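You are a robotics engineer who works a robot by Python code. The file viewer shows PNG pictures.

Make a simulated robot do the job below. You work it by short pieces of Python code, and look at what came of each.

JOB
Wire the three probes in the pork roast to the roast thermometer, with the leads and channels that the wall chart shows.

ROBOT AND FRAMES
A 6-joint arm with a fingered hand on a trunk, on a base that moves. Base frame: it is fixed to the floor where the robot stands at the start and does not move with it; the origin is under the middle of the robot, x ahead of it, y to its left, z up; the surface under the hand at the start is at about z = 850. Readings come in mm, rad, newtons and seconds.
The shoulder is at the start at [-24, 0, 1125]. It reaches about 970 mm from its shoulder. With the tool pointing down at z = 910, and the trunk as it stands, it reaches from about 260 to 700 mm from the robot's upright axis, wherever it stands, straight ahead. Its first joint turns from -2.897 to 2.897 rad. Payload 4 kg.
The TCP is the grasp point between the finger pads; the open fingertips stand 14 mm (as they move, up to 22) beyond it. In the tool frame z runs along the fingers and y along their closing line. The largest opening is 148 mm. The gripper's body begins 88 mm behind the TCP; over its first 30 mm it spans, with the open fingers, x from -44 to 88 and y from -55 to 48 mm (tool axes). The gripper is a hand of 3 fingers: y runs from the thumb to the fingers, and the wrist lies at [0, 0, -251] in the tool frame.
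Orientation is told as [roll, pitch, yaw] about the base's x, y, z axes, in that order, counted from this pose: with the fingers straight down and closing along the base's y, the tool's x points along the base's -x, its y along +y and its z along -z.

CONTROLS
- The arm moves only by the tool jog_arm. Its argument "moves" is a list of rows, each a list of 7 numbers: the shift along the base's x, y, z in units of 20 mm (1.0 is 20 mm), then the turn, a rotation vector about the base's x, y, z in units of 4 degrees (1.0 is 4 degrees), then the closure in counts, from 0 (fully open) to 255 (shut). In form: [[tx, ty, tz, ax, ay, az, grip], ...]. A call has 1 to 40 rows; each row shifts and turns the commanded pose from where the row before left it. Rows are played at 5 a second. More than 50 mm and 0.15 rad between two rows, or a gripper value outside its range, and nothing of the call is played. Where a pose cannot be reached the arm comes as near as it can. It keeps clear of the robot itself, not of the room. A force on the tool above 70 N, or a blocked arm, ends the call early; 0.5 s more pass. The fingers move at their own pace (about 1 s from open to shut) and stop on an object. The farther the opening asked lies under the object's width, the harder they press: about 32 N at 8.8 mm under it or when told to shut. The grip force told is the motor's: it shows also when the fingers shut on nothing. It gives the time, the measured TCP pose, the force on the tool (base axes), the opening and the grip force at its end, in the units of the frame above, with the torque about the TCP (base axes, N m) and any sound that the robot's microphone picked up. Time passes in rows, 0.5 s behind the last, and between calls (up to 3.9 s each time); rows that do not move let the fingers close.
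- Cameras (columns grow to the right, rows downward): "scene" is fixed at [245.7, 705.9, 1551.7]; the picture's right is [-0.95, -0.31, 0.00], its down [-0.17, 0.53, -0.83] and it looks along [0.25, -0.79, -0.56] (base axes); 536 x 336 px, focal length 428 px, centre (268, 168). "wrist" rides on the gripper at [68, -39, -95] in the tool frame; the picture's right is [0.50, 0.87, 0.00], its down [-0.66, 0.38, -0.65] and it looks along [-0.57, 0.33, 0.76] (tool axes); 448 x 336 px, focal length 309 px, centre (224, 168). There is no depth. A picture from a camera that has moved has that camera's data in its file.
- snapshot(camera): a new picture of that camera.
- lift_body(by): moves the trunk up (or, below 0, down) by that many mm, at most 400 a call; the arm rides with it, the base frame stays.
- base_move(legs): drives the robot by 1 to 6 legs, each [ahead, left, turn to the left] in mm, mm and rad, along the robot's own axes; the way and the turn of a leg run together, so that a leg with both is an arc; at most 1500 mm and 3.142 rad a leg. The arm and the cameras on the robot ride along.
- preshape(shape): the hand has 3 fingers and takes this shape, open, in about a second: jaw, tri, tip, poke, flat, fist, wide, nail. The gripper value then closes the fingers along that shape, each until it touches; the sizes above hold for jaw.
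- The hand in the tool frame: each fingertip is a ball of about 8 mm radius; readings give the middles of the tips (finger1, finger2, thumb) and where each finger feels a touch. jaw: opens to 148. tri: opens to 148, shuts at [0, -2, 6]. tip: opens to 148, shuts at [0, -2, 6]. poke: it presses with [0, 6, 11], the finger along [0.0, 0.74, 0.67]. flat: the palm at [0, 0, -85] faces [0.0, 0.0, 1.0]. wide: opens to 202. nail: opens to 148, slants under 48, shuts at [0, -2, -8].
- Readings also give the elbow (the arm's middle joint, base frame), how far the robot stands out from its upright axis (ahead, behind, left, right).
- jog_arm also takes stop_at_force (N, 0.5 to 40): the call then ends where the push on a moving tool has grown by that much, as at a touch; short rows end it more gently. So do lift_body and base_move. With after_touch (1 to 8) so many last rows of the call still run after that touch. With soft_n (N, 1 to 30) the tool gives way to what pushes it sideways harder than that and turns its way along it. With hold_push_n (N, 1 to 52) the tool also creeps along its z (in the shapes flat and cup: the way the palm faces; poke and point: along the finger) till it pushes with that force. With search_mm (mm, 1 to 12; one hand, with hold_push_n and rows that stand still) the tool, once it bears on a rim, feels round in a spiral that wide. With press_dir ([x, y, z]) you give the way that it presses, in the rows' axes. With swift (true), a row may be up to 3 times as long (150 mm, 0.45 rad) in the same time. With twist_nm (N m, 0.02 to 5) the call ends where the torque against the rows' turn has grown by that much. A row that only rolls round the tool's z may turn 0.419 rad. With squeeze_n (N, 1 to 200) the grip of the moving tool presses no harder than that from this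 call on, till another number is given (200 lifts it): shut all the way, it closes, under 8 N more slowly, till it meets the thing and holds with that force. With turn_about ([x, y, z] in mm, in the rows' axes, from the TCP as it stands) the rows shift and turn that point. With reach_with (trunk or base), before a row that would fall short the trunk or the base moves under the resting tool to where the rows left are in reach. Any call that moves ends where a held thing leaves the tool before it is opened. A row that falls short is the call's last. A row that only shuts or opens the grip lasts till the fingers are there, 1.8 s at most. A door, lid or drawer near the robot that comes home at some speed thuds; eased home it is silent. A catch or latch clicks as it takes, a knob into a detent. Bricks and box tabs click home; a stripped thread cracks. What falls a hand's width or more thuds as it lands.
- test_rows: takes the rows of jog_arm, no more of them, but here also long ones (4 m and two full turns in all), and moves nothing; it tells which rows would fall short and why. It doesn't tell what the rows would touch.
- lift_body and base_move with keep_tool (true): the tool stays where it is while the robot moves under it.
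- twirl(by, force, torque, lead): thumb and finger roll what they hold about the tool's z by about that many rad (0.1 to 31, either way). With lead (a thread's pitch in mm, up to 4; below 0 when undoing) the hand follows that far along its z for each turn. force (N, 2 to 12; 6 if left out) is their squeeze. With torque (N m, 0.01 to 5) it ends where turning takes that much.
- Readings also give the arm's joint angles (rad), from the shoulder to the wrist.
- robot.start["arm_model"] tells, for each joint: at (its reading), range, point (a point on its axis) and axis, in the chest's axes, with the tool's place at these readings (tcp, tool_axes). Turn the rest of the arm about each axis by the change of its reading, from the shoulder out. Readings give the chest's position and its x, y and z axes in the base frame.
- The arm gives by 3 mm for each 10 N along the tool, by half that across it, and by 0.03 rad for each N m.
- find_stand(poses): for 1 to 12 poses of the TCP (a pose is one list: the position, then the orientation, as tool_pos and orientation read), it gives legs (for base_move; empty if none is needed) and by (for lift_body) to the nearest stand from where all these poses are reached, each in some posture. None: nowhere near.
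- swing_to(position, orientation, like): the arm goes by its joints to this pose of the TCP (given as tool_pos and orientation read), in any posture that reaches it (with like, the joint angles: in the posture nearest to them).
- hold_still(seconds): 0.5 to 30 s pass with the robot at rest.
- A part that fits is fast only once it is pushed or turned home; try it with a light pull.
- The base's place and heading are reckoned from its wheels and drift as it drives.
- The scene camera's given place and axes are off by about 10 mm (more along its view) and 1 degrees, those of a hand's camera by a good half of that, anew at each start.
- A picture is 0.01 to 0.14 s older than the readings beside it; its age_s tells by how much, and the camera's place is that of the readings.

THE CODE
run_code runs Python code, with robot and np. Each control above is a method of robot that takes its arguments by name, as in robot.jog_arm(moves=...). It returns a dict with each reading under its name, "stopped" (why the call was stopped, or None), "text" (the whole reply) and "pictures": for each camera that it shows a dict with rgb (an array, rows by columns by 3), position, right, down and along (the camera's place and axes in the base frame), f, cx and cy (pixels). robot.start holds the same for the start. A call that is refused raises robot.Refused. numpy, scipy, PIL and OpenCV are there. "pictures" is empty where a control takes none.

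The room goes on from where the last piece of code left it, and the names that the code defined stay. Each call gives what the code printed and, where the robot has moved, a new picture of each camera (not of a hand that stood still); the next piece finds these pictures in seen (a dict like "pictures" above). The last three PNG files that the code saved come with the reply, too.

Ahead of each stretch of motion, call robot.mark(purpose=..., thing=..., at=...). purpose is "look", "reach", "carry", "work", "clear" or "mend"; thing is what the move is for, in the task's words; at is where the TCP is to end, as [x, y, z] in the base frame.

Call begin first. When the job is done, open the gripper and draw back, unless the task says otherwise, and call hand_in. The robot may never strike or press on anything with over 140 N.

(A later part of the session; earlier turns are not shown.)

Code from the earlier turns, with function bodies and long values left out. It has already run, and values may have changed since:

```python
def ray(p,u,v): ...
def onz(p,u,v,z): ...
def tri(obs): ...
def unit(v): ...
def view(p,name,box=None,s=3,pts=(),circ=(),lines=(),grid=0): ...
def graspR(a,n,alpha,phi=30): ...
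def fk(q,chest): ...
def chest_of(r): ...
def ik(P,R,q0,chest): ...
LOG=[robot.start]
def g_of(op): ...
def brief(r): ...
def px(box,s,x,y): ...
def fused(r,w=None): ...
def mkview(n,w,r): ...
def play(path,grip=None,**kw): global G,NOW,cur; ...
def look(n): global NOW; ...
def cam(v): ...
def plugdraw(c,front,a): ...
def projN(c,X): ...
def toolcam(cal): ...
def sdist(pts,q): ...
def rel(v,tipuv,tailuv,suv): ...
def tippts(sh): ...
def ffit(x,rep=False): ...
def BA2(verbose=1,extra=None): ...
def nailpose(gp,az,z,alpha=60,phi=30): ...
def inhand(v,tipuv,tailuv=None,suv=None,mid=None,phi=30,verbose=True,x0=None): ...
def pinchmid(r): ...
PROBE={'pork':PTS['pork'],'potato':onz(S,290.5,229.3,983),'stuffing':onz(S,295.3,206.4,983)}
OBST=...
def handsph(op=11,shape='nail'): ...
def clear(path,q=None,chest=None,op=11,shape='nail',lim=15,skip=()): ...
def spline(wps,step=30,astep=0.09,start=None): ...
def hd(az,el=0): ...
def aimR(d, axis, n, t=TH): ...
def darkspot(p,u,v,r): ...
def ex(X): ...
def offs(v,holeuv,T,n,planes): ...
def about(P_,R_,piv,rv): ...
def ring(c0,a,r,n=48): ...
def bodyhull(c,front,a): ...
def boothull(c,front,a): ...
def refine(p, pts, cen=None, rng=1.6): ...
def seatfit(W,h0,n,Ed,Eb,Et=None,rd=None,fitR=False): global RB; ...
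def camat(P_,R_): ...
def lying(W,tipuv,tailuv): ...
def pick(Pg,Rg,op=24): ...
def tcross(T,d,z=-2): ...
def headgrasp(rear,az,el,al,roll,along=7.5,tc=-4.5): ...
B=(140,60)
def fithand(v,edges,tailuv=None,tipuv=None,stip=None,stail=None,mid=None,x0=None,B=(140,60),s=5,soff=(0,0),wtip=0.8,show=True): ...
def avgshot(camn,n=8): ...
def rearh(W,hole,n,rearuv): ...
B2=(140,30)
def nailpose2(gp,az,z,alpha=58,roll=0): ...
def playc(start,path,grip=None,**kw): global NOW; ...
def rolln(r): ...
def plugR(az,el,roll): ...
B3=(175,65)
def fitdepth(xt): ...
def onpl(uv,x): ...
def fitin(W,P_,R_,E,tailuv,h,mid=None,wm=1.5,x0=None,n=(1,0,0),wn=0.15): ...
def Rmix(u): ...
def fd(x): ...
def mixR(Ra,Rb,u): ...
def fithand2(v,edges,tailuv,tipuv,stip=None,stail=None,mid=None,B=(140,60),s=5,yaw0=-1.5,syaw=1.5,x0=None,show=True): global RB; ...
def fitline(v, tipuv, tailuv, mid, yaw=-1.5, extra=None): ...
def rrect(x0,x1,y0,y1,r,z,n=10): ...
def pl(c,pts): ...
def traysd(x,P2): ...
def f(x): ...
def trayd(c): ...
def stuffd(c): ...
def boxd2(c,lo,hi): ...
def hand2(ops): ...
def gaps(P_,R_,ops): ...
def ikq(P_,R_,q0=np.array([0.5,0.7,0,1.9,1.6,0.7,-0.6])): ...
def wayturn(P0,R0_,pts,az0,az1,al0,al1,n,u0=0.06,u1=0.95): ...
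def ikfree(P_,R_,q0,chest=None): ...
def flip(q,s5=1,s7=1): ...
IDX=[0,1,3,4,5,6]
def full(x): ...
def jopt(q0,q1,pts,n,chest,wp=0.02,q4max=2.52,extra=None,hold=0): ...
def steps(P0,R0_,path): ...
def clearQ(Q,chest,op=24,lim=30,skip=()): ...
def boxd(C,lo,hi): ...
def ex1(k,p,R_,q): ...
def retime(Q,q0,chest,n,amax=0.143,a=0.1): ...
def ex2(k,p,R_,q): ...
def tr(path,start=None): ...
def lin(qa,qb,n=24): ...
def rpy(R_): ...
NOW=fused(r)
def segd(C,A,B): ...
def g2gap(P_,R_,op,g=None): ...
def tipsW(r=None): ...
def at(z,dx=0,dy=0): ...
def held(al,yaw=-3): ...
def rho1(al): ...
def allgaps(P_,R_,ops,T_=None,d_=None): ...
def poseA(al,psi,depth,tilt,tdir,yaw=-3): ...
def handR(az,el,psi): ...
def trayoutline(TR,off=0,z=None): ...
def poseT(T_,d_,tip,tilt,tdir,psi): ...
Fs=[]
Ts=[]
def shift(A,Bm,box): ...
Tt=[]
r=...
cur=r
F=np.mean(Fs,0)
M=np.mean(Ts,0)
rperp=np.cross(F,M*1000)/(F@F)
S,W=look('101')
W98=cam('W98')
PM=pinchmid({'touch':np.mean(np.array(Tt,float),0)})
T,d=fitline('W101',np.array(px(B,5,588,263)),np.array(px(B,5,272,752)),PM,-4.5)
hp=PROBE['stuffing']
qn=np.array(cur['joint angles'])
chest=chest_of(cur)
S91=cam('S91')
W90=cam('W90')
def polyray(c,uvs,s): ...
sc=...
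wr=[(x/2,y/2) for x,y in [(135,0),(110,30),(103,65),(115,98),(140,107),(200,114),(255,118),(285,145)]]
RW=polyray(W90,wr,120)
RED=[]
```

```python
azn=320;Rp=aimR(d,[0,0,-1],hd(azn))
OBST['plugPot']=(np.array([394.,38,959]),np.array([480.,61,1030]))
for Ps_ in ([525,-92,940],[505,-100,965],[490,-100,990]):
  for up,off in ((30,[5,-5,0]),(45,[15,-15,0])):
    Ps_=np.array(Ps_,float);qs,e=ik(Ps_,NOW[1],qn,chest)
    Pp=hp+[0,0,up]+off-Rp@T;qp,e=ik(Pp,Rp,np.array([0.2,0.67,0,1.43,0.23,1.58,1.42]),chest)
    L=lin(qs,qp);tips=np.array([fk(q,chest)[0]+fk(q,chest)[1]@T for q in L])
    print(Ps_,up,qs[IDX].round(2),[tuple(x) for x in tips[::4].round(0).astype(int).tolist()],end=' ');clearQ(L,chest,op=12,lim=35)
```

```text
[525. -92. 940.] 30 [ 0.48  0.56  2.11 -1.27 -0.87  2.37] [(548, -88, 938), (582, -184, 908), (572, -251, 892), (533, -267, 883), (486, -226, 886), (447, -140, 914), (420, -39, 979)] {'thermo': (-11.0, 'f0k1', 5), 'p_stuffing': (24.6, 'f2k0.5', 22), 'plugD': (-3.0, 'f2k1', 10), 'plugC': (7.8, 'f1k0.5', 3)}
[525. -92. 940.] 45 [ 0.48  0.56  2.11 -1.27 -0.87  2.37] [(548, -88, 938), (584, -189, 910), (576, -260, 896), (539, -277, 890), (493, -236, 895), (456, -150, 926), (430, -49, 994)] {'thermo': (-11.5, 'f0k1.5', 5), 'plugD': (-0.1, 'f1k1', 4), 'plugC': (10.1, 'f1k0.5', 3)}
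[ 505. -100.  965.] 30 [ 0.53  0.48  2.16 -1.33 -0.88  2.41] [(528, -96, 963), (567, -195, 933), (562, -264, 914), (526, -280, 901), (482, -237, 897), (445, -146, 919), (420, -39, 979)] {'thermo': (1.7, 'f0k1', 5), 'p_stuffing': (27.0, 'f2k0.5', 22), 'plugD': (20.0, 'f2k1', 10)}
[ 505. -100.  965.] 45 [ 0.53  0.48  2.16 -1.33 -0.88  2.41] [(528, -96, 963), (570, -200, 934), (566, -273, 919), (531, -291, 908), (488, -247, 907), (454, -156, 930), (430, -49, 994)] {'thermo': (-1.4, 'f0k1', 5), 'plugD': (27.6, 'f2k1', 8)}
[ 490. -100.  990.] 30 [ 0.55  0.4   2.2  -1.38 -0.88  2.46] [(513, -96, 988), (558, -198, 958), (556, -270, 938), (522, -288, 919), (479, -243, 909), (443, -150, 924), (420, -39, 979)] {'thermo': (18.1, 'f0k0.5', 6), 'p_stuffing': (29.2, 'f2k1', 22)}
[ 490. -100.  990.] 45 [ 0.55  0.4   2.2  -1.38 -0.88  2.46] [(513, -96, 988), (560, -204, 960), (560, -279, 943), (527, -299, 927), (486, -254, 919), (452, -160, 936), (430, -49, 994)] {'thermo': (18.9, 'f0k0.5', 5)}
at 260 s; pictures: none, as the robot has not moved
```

```python
Pl=NOW[0]+[-6,-8,14];ql,e=ik(Pl,NOW[1],qn,chest)
Pp=hp+[0,0,11]-Rp@T;Pp2=Pp+[2,-2,14];qp,e=ik(Pp2,Rp,np.array([0.2,0.67,0,1.43,0.23,1.58,1.42]),chest)
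Q,path=jopt(ql,qp,[[515,-95,945],[485,-90,990],[445,-62,1012]],22,chest,wp=0.06,q4max=2.5)
Q,path=retime(Q,ql,chest,30,a=0.1)
st=steps(Pl,NOW[1],path)
for k,(q,(p,r),s) in enumerate(zip(Q,path,st)): print(k,p.round(0),(p+r@T).round(0),q[IDX].round(2),s.round(3))
clearQ(Q,chest,op=12,lim=35)
```

```text
0 [539. -80. 909.] [562. -76. 907.] [ 0.43  0.63  2.07 -1.18 -0.85  2.3 ] [0.828 0.013]
1 [538. -81. 911.] [560. -78. 909.] [ 0.42  0.61  2.09 -1.15 -0.81  2.29] [2.824 0.038]
2 [535. -84. 915.] [558. -81. 912.] [ 0.4   0.57  2.11 -1.12 -0.74  2.26] [5.379 0.063]
3 [532. -87. 921.] [554. -86. 917.] [ 0.38  0.53  2.14 -1.07 -0.65  2.24] [7.222 0.075]
4 [528. -90. 927.] [550. -90. 922.] [ 0.35  0.48  2.16 -1.02 -0.56  2.21] [7.633 0.075]
5 [524. -93. 933.] [546. -93. 927.] [ 0.32  0.44  2.17 -0.97 -0.46  2.18] [7.764 0.075]
6 [520. -94. 939.] [542. -95. 933.] [ 0.29  0.4   2.18 -0.91 -0.36  2.14] [7.879 0.075]
7 [515. -95. 946.] [537. -97. 939.] [ 0.25  0.36  2.18 -0.85 -0.25  2.11] [8.112 0.074]
8 [511. -95. 953.] [532. -98. 945.] [ 0.22  0.33  2.17 -0.79 -0.14  2.07] [8.473 0.074]
9 [506. -95. 961.] [527. -99. 952.] [ 0.18  0.31  2.16 -0.72 -0.02  2.03] [8.841 0.074]
10 [502. -94. 969.] [522. -99. 959.] [ 0.15  0.29  2.13 -0.64  0.1   1.98] [8.992 0.074]
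11 [497. -93. 976.] [516. -99. 965.] [ 0.12  0.28  2.09 -0.57  0.23  1.94] [8.801 0.074]
12 [492. -92. 983.] [510. -99. 971.] [ 0.1   0.27  2.05 -0.5   0.35  1.9 ] [8.327 0.074]
13 [487. -91. 988.] [504. -98. 975.] [ 0.08  0.28  2.   -0.43  0.46  1.85] [7.808 0.075]
14 [482. -89. 993.] [498. -97. 979.] [ 0.08  0.28  1.95 -0.37  0.57  1.81] [7.47  0.075]
15 [476. -86. 997.] [491. -94. 982.] [ 0.08  0.3   1.9  -0.31  0.68  1.77] [7.384 0.075]
16 [ 471.  -83. 1001.] [485. -91. 985.] [ 0.08  0.31  1.85 -0.25  0.78  1.74] [7.382 0.075]
17 [ 466.  -79. 1005.] [478. -87. 987.] [ 0.08  0.33  1.8  -0.19  0.87  1.7 ] [7.336 0.075]
18 [ 460.  -75. 1007.] [472. -82. 989.] [ 0.09  0.35  1.75 -0.14  0.96  1.67] [7.184 0.075]
19 [ 455.  -71. 1010.] [465. -78. 990.] [ 0.1   0.37  1.71 -0.09  1.05  1.64] [6.931 0.075]
20 [ 450.  -66. 1011.] [459. -73. 990.] [ 0.11  0.4   1.66 -0.05  1.13  1.61] [6.629 0.075]
21 [ 446.  -62. 1011.] [453. -68. 990.] [ 0.13  0.43  1.62 -0.01  1.2   1.58] [6.364 0.076]
22 [ 441.  -58. 1011.] [447. -63. 989.] [0.14 0.46 1.59 0.03 1.27 1.55] [6.241 0.076]
23 [ 436.  -54. 1010.] [441. -58. 988.] [0.15 0.49 1.55 0.07 1.34 1.52] [6.288 0.076]
24 [ 431.  -50. 1008.] [435. -53. 985.] [0.17 0.52 1.52 0.11 1.41 1.5 ] [6.434 0.075]
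25 [ 427.  -47. 1005.] [429. -48. 982.] [0.18 0.56 1.49 0.14 1.47 1.48] [6.502 0.075]
26 [ 423.  -43. 1002.] [424. -43. 979.] [0.19 0.6  1.46 0.18 1.52 1.45] [6.329 0.076]
27 [420. -40. 999.] [420. -39. 976.] [0.2  0.63 1.44 0.21 1.57 1.43] [4.853 0.063]
28 [418. -39. 998.] [418. -37. 975.] [0.21 0.65 1.42 0.22 1.6  1.42] [2.605 0.038]
29 [418. -38. 997.] [417. -36. 974.] [0.21 0.65 1.42 0.23 1.61 1.42] [0.729 0.013]
{'thermo': (9.3, 'f0k1', 0), 'tray': (14.3, 'f1k0.5', 0), 'stuff': (9.4, 'f2k1', 0), 'table': (29.6, 'f1k1', 0), 'p_stuffing': (32.5, 'f0k1', 29), 'plugPot': (32.7, 'f2k2', 29)}
at 260 s; pictures: none, as the robot has not moved
```

```python
robot.mark(purpose='carry',thing='green lead',at=[float(x) for x in Pp])
pa=[(NOW[0]+[-1,-2,3.5],NOW[1]),(NOW[0]+[-3.5,-5,9],NOW[1]),path[1],path[3],path[5],path[6],path[7]]
print(steps(*NOW,pa).max(0))
pa=[(NOW[0]+[-1,-2,3.5],NOW[1]),(NOW[0]+[-3.5,-5,9],NOW[1]),path[1],path[2],path[3],path[4],path[5],path[6],path[7]]
r=play(pa,255,squeeze_n=14)
if r['stopped'] is None:
    r=robot.swing_to(position=[float(x) for x in path[11][0]],orientation=[float(x) for x in rpy(path[11][1])],like=[float(x) for x in Q[11]])
    cur=r;LOG.append(r);brief(r);NOW=fused(r)
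    if r['stopped'] is None and r['joint angles'][5]>0.1 and r['gripper_width']>8:
        r=play(path[12:],255,squeeze_n=14);CMD=path[-1]
S,W=look('102');view(W,'w.png',box=(140,30,340,230),s=5,grid=10);view(S,'s.png',box=(250,160,340,240),s=11,grid=5)
```

```text
[15.377  0.149]
t: 261.7
tool_pos: [515.3, -92.5, 944.4]
orientation: [0.074, 0.647, -2.995]
wrist_force: [-0.3, -0.3, -0.4]
torque: [0.02, -0.01, -0.01]
gripper_width: 11.8
grip_force: 9.5
fingertips: [[10.1, 6.3, -8.6], [-10.5, 6.0, -9.0], [0.2, -14.5, -8.9]]
touch: [[6.3, 2.1, -2.5], [-8.3, -0.2, -5.7], [-2.4, -8.7, -5.3]]
joint angles: [0.248, 0.367, 0.0, 2.182, -0.845, -0.255, 2.103]
joints allow a turn about the tool's z of: [0.873, -5.061]
trunk travel left (down, up): [-275.0, 42.0]
chest position: [-54.7, 1.0, 1128.5]
log 115 fused [515.1 -92.1 944.3] aim [515.1 -95.1 945.9]
t: 262.9
tool_pos: [496.9, -94.0, 975.6]
orientation: [0.224, 0.414, -3.04]
wrist_force: [-0.3, 0.1, -1.5]
torque: [0.01, 0.0, 0.01]
gripper_width: 11.3
grip_force: 9.5
fingertips: [[8.6, 5.1, -9.9], [-10.5, 6.0, -9.0], [0.2, -14.5, -8.9]]
touch: [[4.6, 1.2, -2.9], [-8.8, 0.2, -5.7], [-3.0, -9.7, -6.3]]
joint angles: [0.119, 0.276, 0.0, 2.094, -0.562, 0.222, 1.927]
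trunk travel left (down, up): [-275.0, 42.0]
chest position: [-54.5, 0.7, 1128.5]
t: 266.8
tool_pos: [418.8, -37.1, 997.5]
orientation: [-0.306, -0.628, 3.096]
wrist_force: [0.3, -0.9, -0.2]
torque: [-0.01, -0.01, -0.01]
gripper_width: 11.3
grip_force: 10.1
fingertips: [[9.1, 6.0, -8.9], [-10.5, 6.0, -9.0], [0.2, -14.5, -8.9]]
touch: [[5.7, 2.1, -1.4], [-9.9, 0.9, -5.3], [-3.4, -8.9, -7.0]]
joint angles: [0.208, 0.654, 0.0, 1.419, 0.229, 1.604, 1.428]
joints allow a turn about the tool's z of: [1.571, -4.363]
trunk travel left (down, up): [-275.0, 42.0]
chest position: [-54.5, 0.7, 1128.5]
log 117 fused [418.6 -37.2 996.7] aim [417.9 -38.5 997. ]
pose [417.8 -37.6 996.8]
at 267 s; pictures: scene, wrist, w.png, s.png
```

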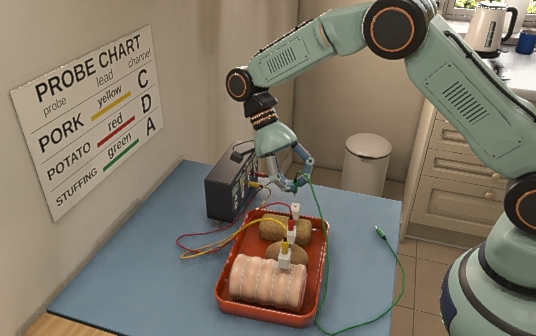

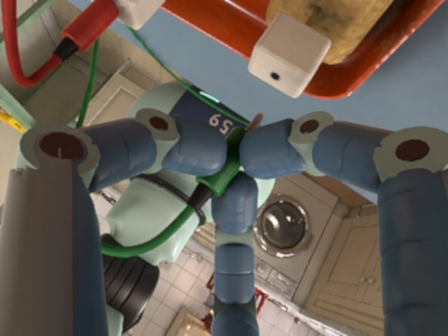

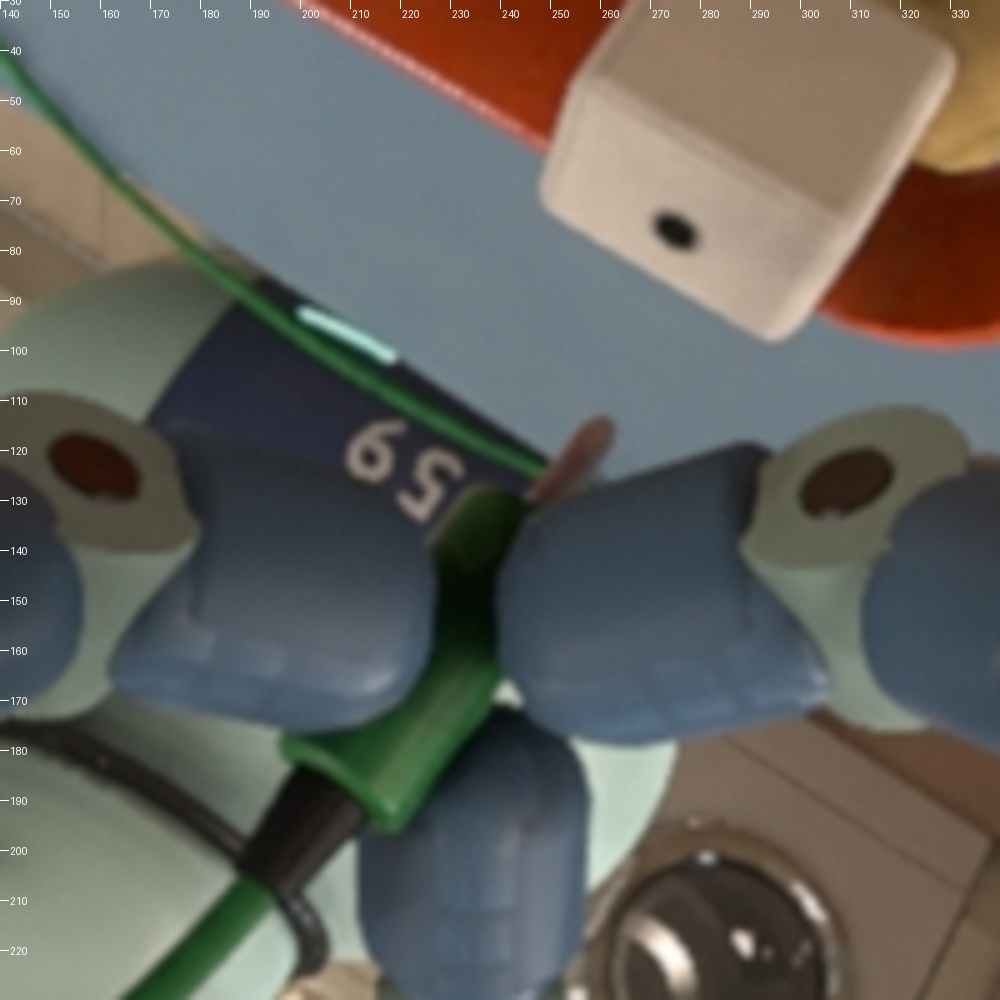

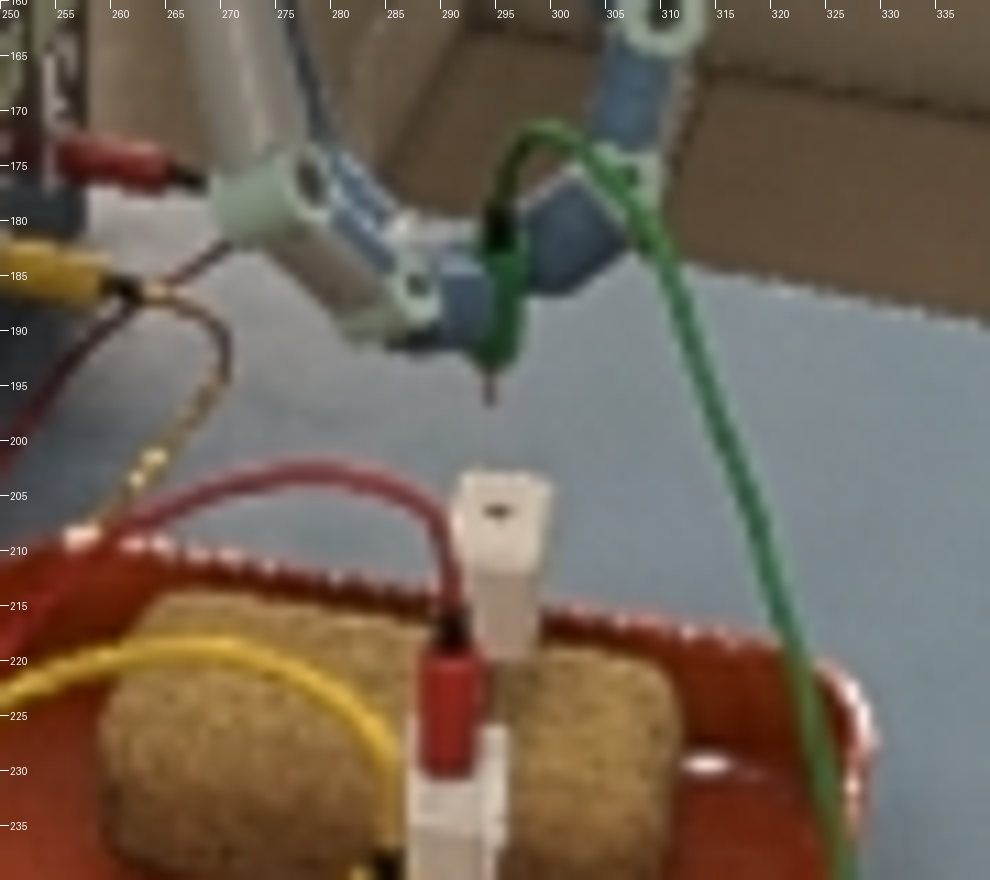

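```python
Sa=avgshot('scene',8);Sv=dict(S);Sv['rgb']=Sa.astype(np.uint8)
view(Sv,'s.png',box=(280,170,310,215),s=24,grid=2)
hw=darkspot(W,*px(B2,5,675,231),6);hs=darkspot(Sv,250+499/11,160+512/11,2.2);print(hw,hs)
H,res=tri([(W,*hw),(S,*hs)]);print('hole',H.round(1),res,hp)
tw=px(B2,5,603,419);lw=px(B2,5,257,885)
Tp,res=tri([(W,*tw),(S,250+490/11,160+405/11)]);print('tip',Tp.round(1),res)
Tl,res=tri([(W,*lw),(S,250+497/11,160+208/11)]);print('tail',Tl.round(1),res,np.linalg.norm(Tl-Tp).round(1),unit(Tp-Tl).round(3))
T,d=fitline('W102',np.array(tw),np.array(lw),0.5*(PM+pinchmid(cur)),-3)
print('model tip',(NOW[0]+NOW[1]@T).round(1),(NOW[1]@d).round(3))
```

```text
(np.float64(275.1934398147031), np.float64(76.31506502280018)) (np.float64(295.27445138787965), np.float64(206.49999999999997))
hole [414.3 -33.3 950.6] [array([ 0. , -0.9]), array([ 0.1, -0.2])] [415.154 -34.367 949.188]
tip [418.4 -36.8 974.1] [array([ 0. , -0.6]), array([ 0.1, -0.1])]
tail [ 418.8  -33.6 1024.6] [array([ 0. , -0.4]), array([ 0. , -0.1])] 50.5 [-0.009 -0.065 -0.998]
tip [13.4  4.9 17.5] alpha 43.1 yaw -3.0 len 50.2 pinch-tip 32.0 res [ 0.1  0.   0.1  0.1  0.   0.6 -0.3  0. ]
model tip [418.  -37.  974.2] [ 0.036 -0.065 -0.997]
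at 267 s; pictures: s.png
```

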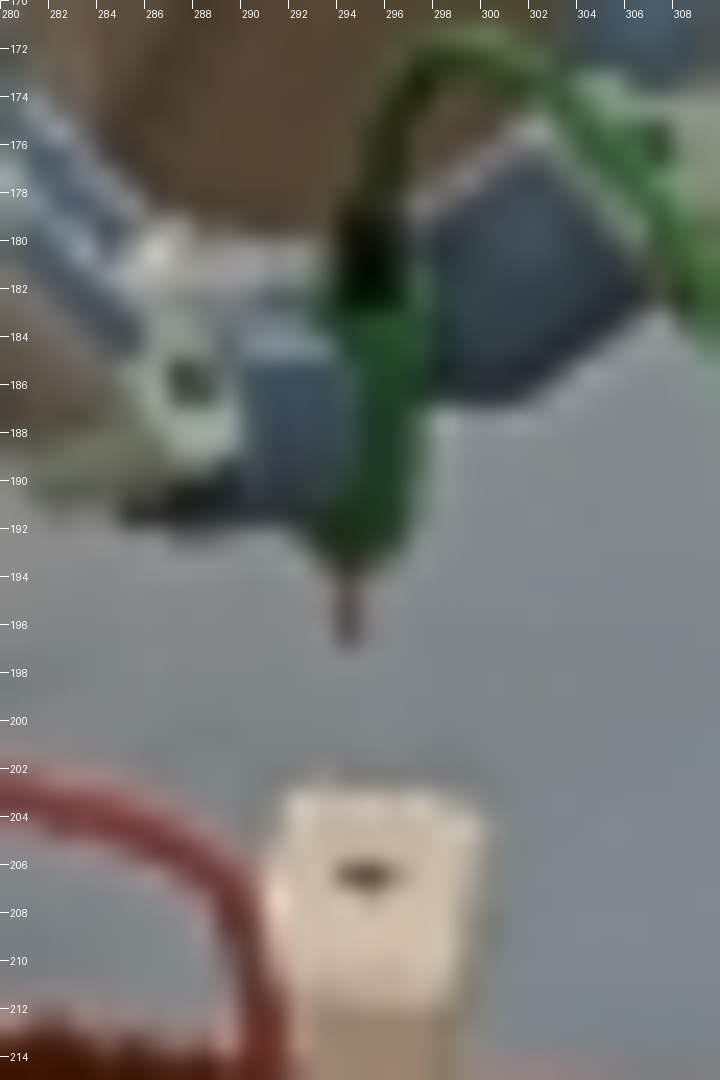

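```python
T=NOW[1].T@(0.6*Tp+0.4*(NOW[0]+NOW[1]@T)-NOW[0]);dw=unit(0.5*unit(Tp-Tl)+0.5*NOW[1]@d);d=NOW[1].T@dw
R1=aimR(d,[0,0,-1],hd(320));P1=H+[0,0,3]-R1@T
robot.mark(purpose='carry',thing='green lead',at=[float(x) for x in P1])
path=spline([((NOW[0]+P1)/2+(P1-NOW[0])*[0.3,0.3,0],mixR(NOW[1],R1,0.75)),(P1,R1)],step=6,astep=0.04)
r=play(path,255,squeeze_n=14);CMD=path[-1]
S,W=look('103');view(W,'w.png',box=(175,65,325,215),s=6,grid=10)
Sv=dict(S);Sv['rgb']=avgshot('scene',8).astype(np.uint8);view(Sv,'s.png',box=(280,178,310,218),s=24,grid=2)
```

```text
t: 268.2
tool_pos: [413.9, -37.4, 976.6]
orientation: [-0.382, -0.643, 3.12]
wrist_force: [-0.8, -0.2, -1.1]
torque: [0.0, 0.01, 0.0]
gripper_width: 11.3
grip_force: 9.9
fingertips: [[9.1, 6.0, -8.9], [-10.5, 6.0, -9.0], [0.2, -14.5, -8.9]]
touch: [[5.7, 2.0, -1.6], [-9.5, 0.5, -4.7], [-3.1, -9.0, -7.3]]
joint angles: [0.23, 0.691, 0.0, 1.436, 0.274, 1.585, 1.384]
joints allow a turn about the tool's z of: [1.571, -4.363]
trunk travel left (down, up): [-275.0, 42.0]
chest position: [-54.5, 0.8, 1128.5]
log 118 fused [414.  -36.6 976.5] aim [414.2 -35.5 976.2]
pose [413.4 -37.1 976.3]
at 268 s; pictures: scene, wrist, w.png, s.png
```

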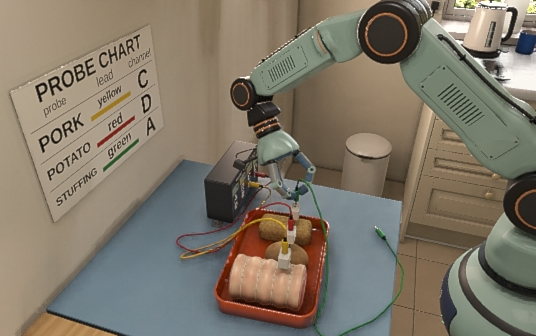

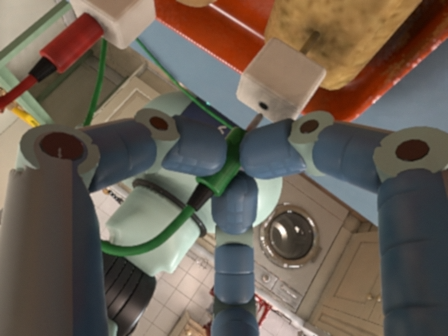

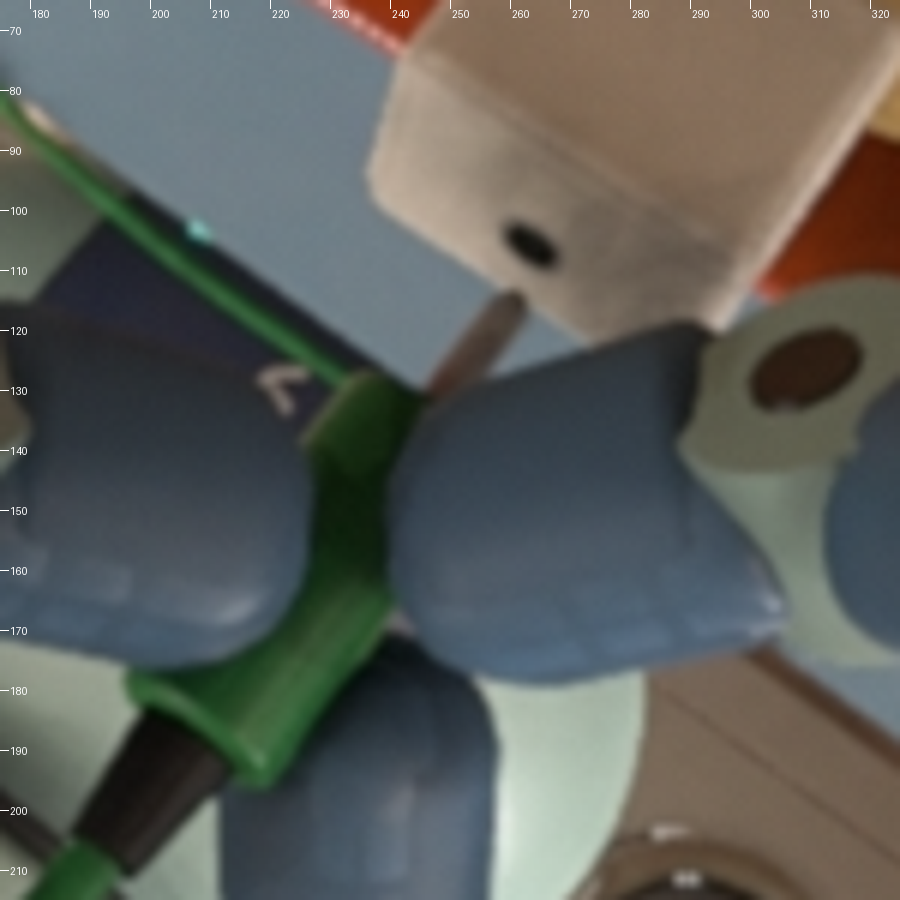

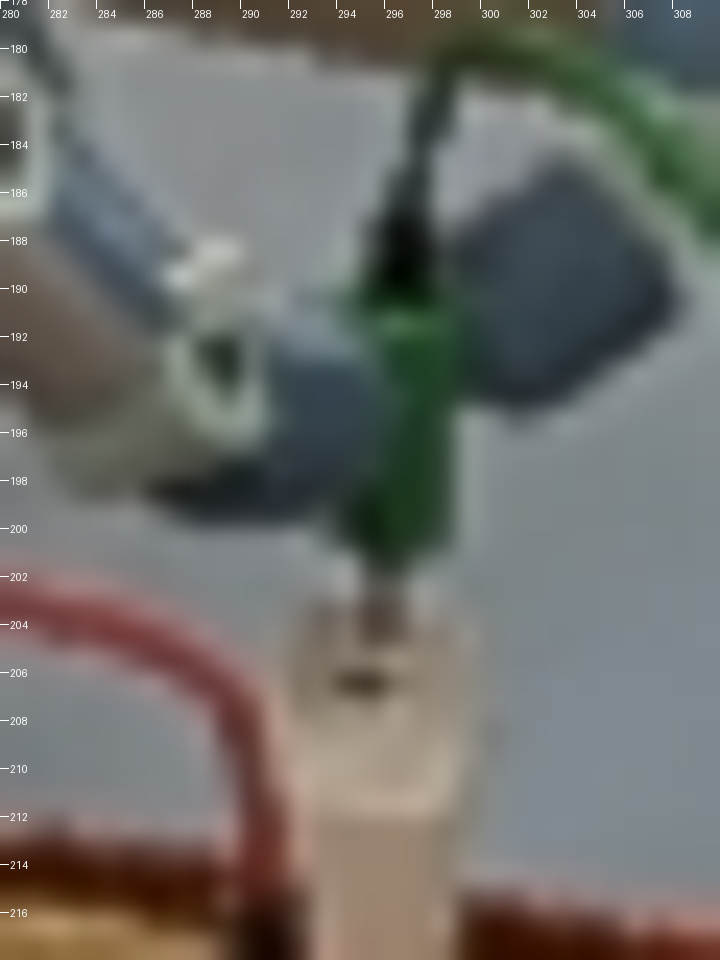

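```python
hw=darkspot(W,*px(B3,6,531,245),6);hs=(295.27,206.5)
H,res=tri([(W,*hw),(S,*hs)]);print('hole',H.round(2),res)
tw=px(B3,6,514,293)
Tp,res=tri([(W,*tw),(S,295.95,204.8)]);print('tip',Tp.round(2),res,'err',(H-Tp).round(2),'model',(NOW[0]+NOW[1]@T).round(2))
```

```text
hole [414.52 -34.02 950.11] [array([ 0., -1.]), array([ 0.1, -0.2])]
tip [413.7  -35.14 953.94] [array([ 0.1, -0.1]), array([ 0., -0.])] err [ 0.82  1.12 -3.83] model [413.54 -35.03 953.77]
at 268 s; pictures: none, as the robot has not moved
```

```python
P0,R0_=NOW
path=[(P0+[0.6,0.7,-1.0],R0_),(P0+[0.9,1.1,-2.0],R0_),(P0+[0.9,1.1,-2.8],R0_)]
r=play(path,255,squeeze_n=14,stop_at_force=4);CMD=path[-1]
S,W=look('104');view(W,'w.png',box=(175,65,325,215),s=6,grid=10)
Sv=dict(S);Sv['rgb']=avgshot('scene',8).astype(np.uint8);view(Sv,'s.png',box=(280,178,310,218),s=24,grid=2)
```

```text
t: 269.1
tool_pos: [414.3, -34.7, 975.3]
orientation: [-0.389, -0.646, 3.126]
wrist_force: [-0.6, 0.2, -0.9]
torque: [-0.04, -0.01, 0.0]
gripper_width: 11.3
grip_force: 10.0
fingertips: [[9.1, 6.0, -8.9], [-10.5, 6.0, -9.0], [0.2, -14.5, -8.9]]
touch: [[5.3, 1.4, -2.0], [-10.0, 1.4, -6.2], [-3.1, -9.0, -6.4]]
joint angles: [0.23, 0.698, 0.0, 1.433, 0.281, 1.585, 1.379]
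joints allow a turn about the tool's z of: [1.571, -4.363]
trunk travel left (down, up): [-275.0, 42.0]
chest position: [-54.6, 0.8, 1128.5]
log 119 fused [414.5 -34.5 974.6] aim [414.3 -36.  973.5]
pose [414.2 -35.5 974.1]
at 269 s; pictures: scene, wrist, w.png, s.png
```

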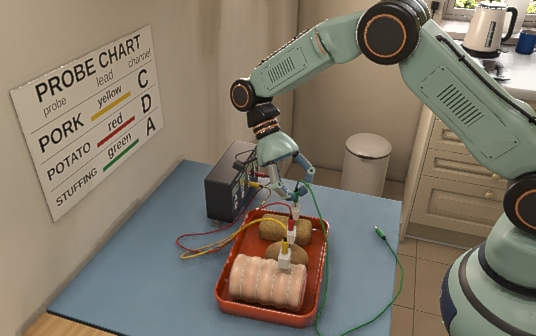

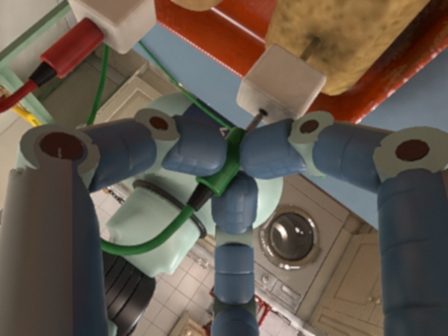

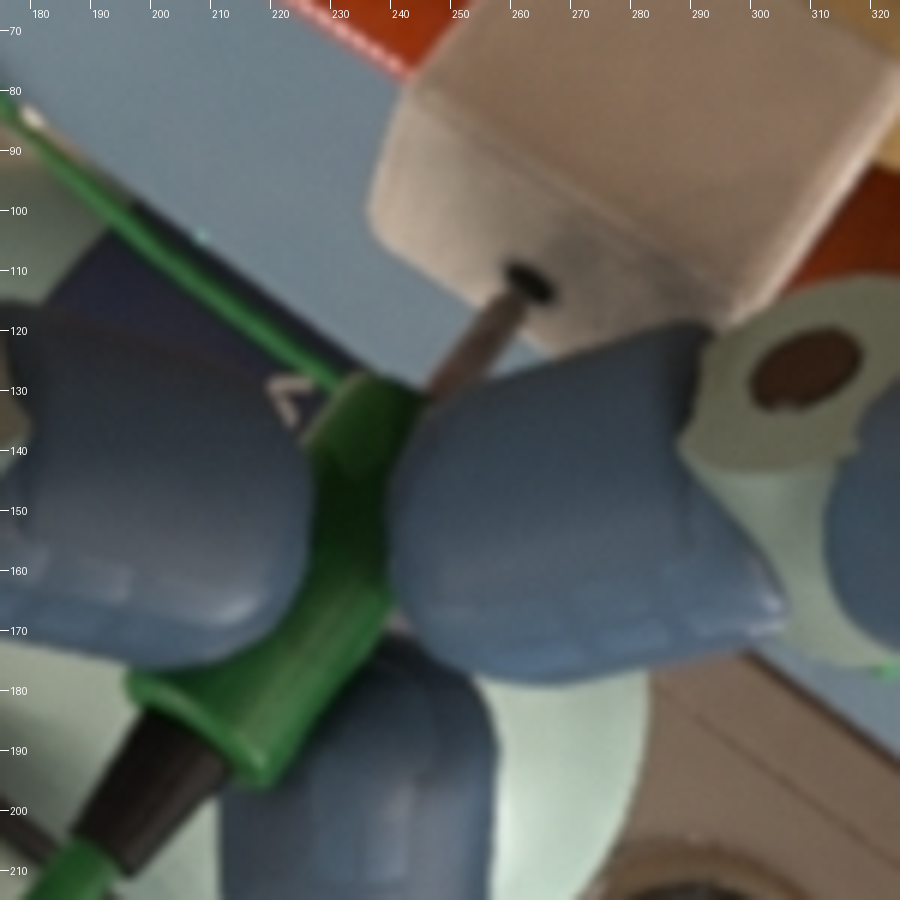

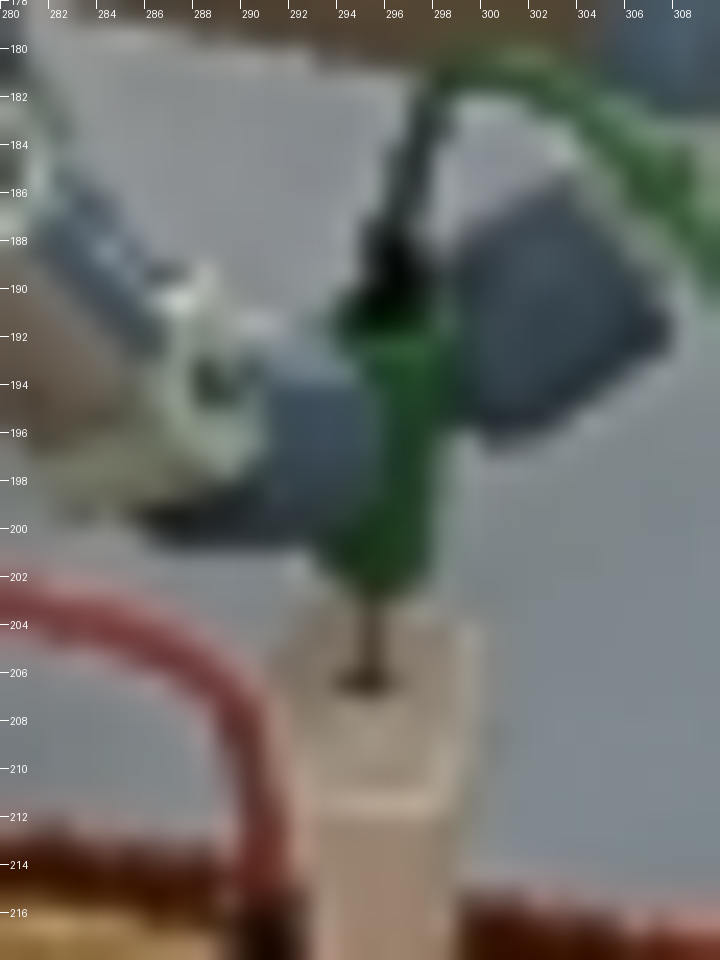

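```python
robot.mark(purpose='work',thing='green lead into the stuffing probe',at=[float(x) for x in NOW[0]+[0,0,-10]])
P0,R0_=NOW
path=[(P0+[0.15,0,-z],R0_) for z in (1.2,2.4,3.6,4.8,6,7.2,8.4,9.5,10.5,11.5)]
r=play(path,255,squeeze_n=15,stop_at_force=6.5)
S,W=look('105');view(W,'w.png',box=(175,65,325,215),s=6,grid=10)
Sv=dict(S);Sv['rgb']=avgshot('scene',8).astype(np.uint8);view(Sv,'s.png',box=(280,178,310,218),s=24,grid=2)
```

```text
t: 271.3
tool_pos: [415.4, -37.0, 963.4]
orientation: [-0.39, -0.641, 3.125]
wrist_force: [0.4, 0.2, 5.6]
torque: [0.0, 0.03, 0.01]
gripper_width: 11.5
grip_force: 14.6
fingertips: [[7.2, 5.0, -10.5], [-11.7, 6.6, -9.5], [0.2, -14.5, -8.9]]
touch: [[3.1, 0.0, -4.0], [-10.6, -0.2, -4.8], [-3.8, -9.2, -4.9]]
joint angles: [0.23, 0.716, 0.0, 1.435, 0.281, 1.567, 1.374]
joints allow a turn about the tool's z of: [1.571, -4.363]
trunk travel left (down, up): [-275.0, 42.0]
chest position: [-54.8, 0.8, 1128.5]
log 120 fused [414.9 -35.8 963.2] aim [414.3 -35.5 962.6]
pose [414.2 -36.2 963.3]
at 271 s; pictures: scene, wrist, w.png, s.png
```

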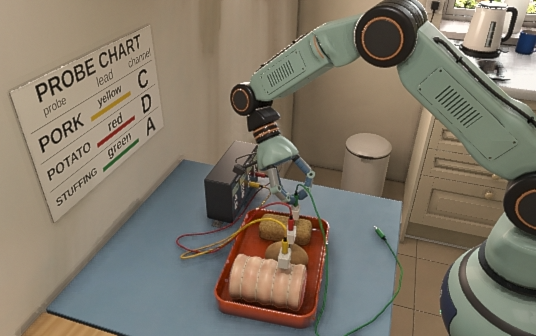

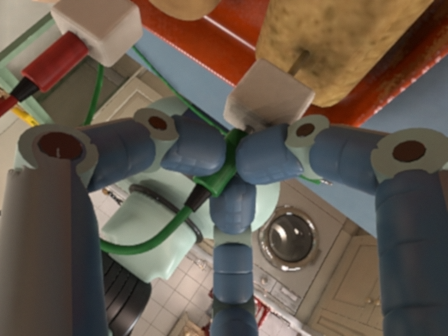

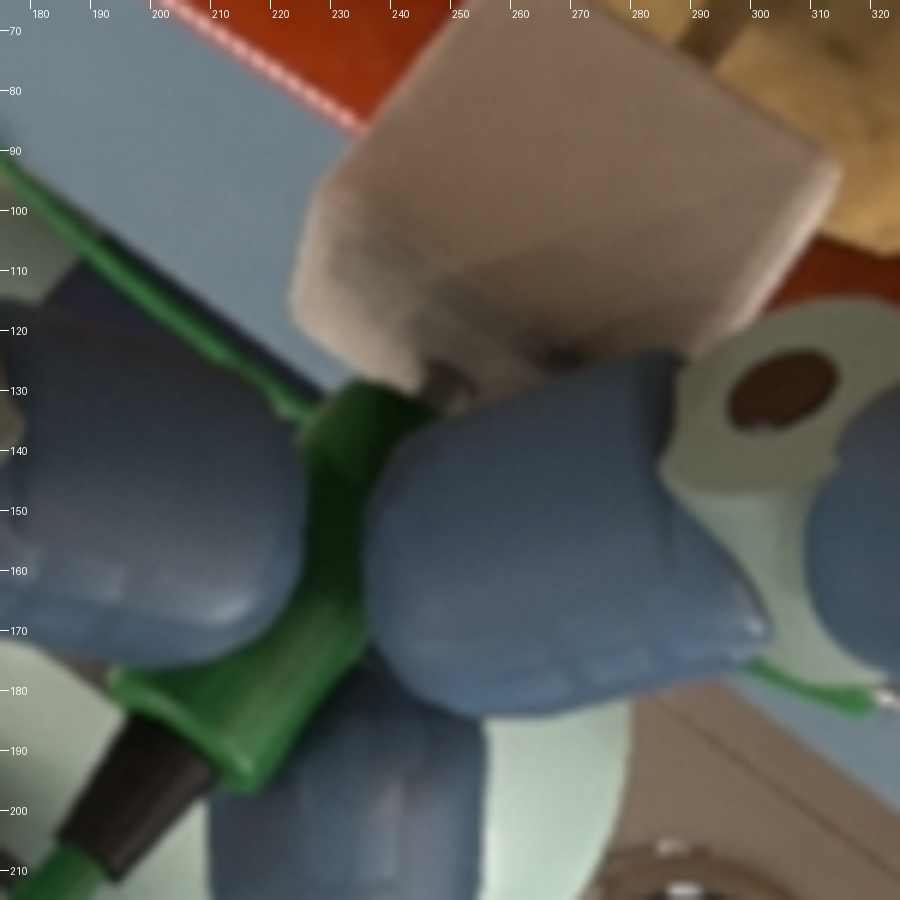

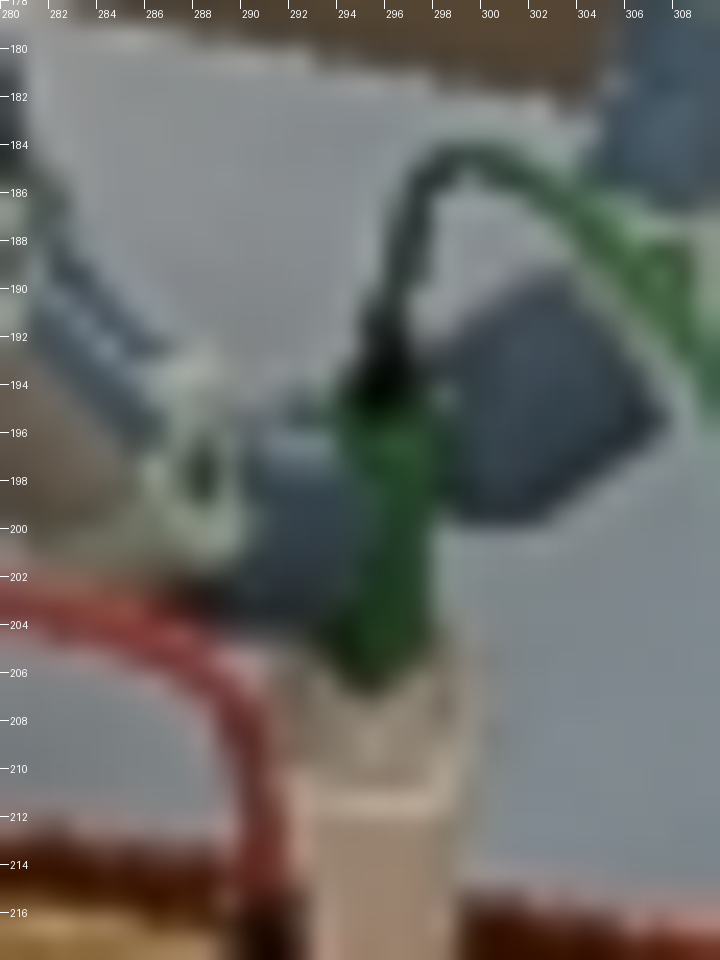

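```python
n_=hd(320);Rb=graspR([0,0,-1],n_,19)
Hh=np.array([414.4,-34.3,950.2])
Pb=Hh+[0,0,39.0]+0.8*n_
P0,R0_=NOW
path=[(P0+[0,0,1],R0_),(P0+[0,0,2],R0_)]+spline([(Pb,Rb)],step=7,astep=0.07,start=(P0+[0,0,2],R0_))
robot.mark(purpose='work',thing='green lead into the stuffing probe',at=[float(x) for x in Pb])
r=play(path,g_of(22));CMD=path[-1]
S,W=look('106');view(W,'w.png',box=(175,65,325,215),s=6,grid=10,lines=plugdraw(W,Hh+[0,0,5],np.array([0,0,-1.])))
Sv=dict(S);Sv['rgb']=avgshot('scene',6).astype(np.uint8);view(Sv,'s.png',box=(280,172,310,212),s=24,grid=2)
```

```text
t: 273.8
tool_pos: [416.6, -33.4, 988.3]
orientation: [-0.17, -0.282, 2.99]
wrist_force: [0.8, 0.1, 1.0]
torque: [-0.01, 0.0, 0.02]
gripper_width: 21.5
grip_force: 0.0
fingertips: [[15.8, 8.9, -7.0], [-15.7, 8.1, -8.1], [0.2, -19.5, -7.8]]
joint angles: [0.175, 0.412, 0.0, 1.756, 0.204, 1.138, 1.459]
joints allow a turn about the tool's z of: [1.396, -4.363]
trunk travel left (down, up): [-275.0, 42.0]
chest position: [-54.5, 0.7, 1128.5]
log 121 fused [416.  -33.1 987.4] aim [415.  -34.8 989.2]
pose [415.7 -33.2 987.6]
at 274 s; pictures: scene, wrist, w.png, s.png
```

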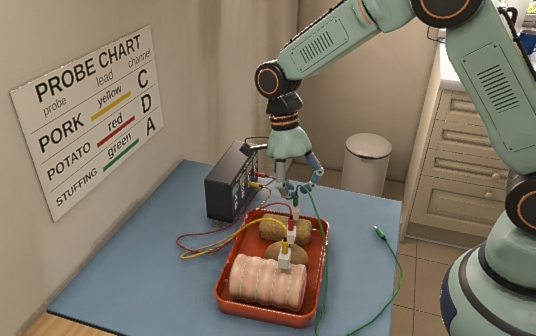

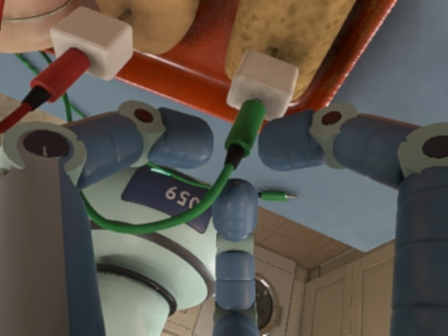

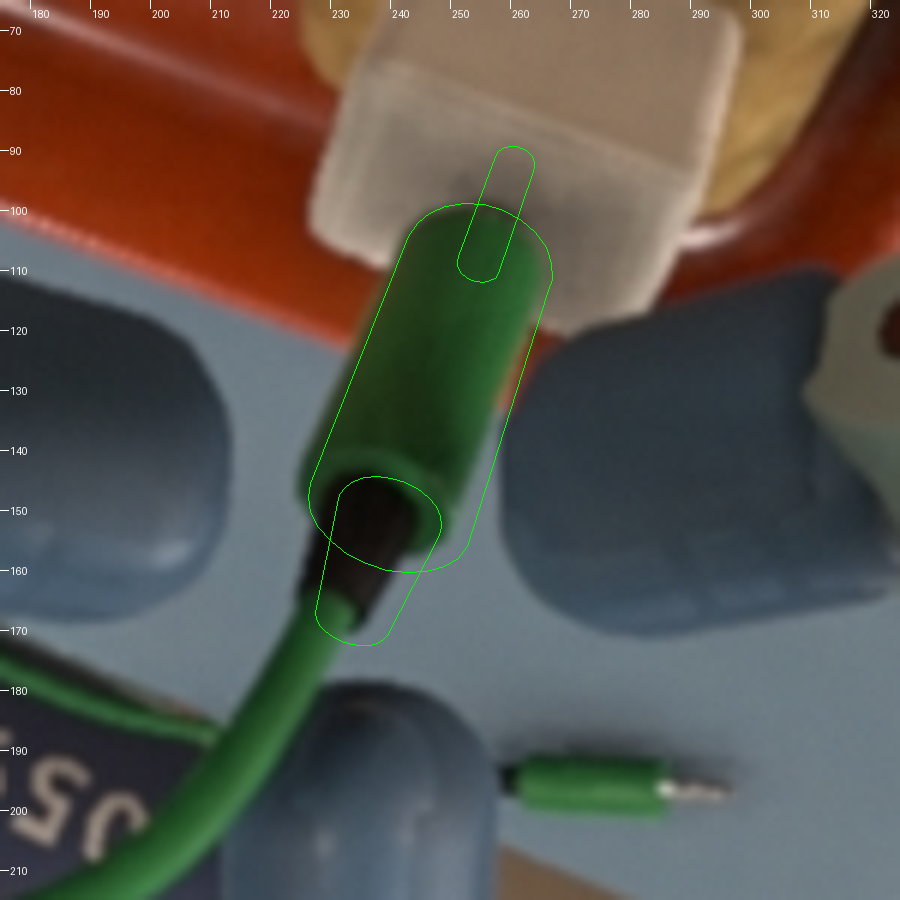

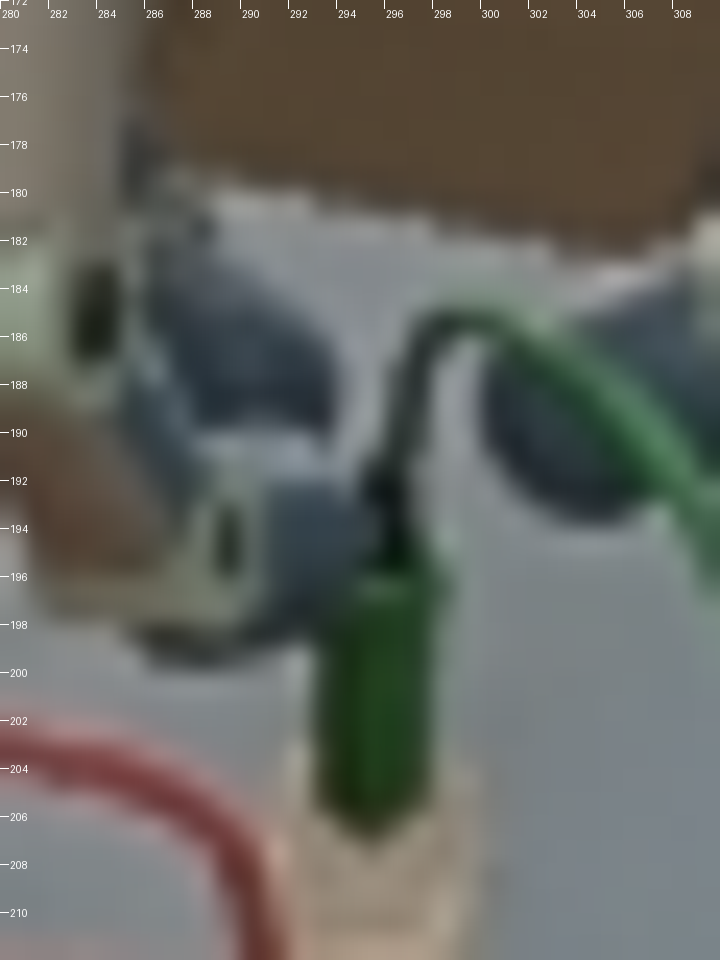

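```python
P0,R0_=NOW;Pc=P0+[-0.4,-0.7,0]
r=play([((P0+Pc)/2,R0_)]+[(Pc,R0_)]*4,[g_of(16),g_of(10),255,255,255],squeeze_n=12);CMD=(Pc,R0_)
S,W=look('107');view(W,'w.png',box=(175,65,325,215),s=6,grid=10,lines=plugdraw(W,Hh+[0,0,4],np.array([0,0,-1.])))
Sv=dict(S);Sv['rgb']=avgshot('scene',6).astype(np.uint8);view(Sv,'s.png',box=(280,172,310,212),s=24,grid=2)
print([(NOW[0]+NOW[1]@np.array(t)).round(1) for t in r['touch'] if t is not None],np.mean([NOW[0]+NOW[1]@np.array(t) for t in r['touch'] if t is not None],0).round(1))
```

```text
t: 276.0
tool_pos: [415.8, -34.2, 988.9]
orientation: [-0.17, -0.282, 2.99]
wrist_force: [0.6, -0.5, 2.7]
mean force: [0.25, -0.29, 2.95]
torque: [-0.02, 0.02, -0.02]
gripper_width: 1.7
grip_force: 5.3
fingertips: [[5.6, 3.6, -8.6], [-7.9, 4.9, -7.2], [0.0, -10.2, -7.4]]
touch: [[1.6, 1.1, -2.2], [-4.8, 1.1, -5.1], [-0.2, -4.7, -5.4]]
joint angles: [0.176, 0.41, 0.0, 1.758, 0.204, 1.14, 1.456]
joints allow a turn about the tool's z of: [1.396, -4.363]
trunk travel left (down, up): [-275.0, 42.0]
chest position: [-54.5, 0.7, 1128.5]
log 122 fused [415.1 -33.6 988.1] aim [415.3 -33.9 987.6]
pose [414.3 -34.3 988.2]
[array([416.2, -36.1, 989.7]), array([410.8, -35.8, 994.2]), array([416.4, -30.9, 994.1])] [414.5 -34.3 992.7]
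at 276 s; pictures: scene, wrist, w.png, s.png
```

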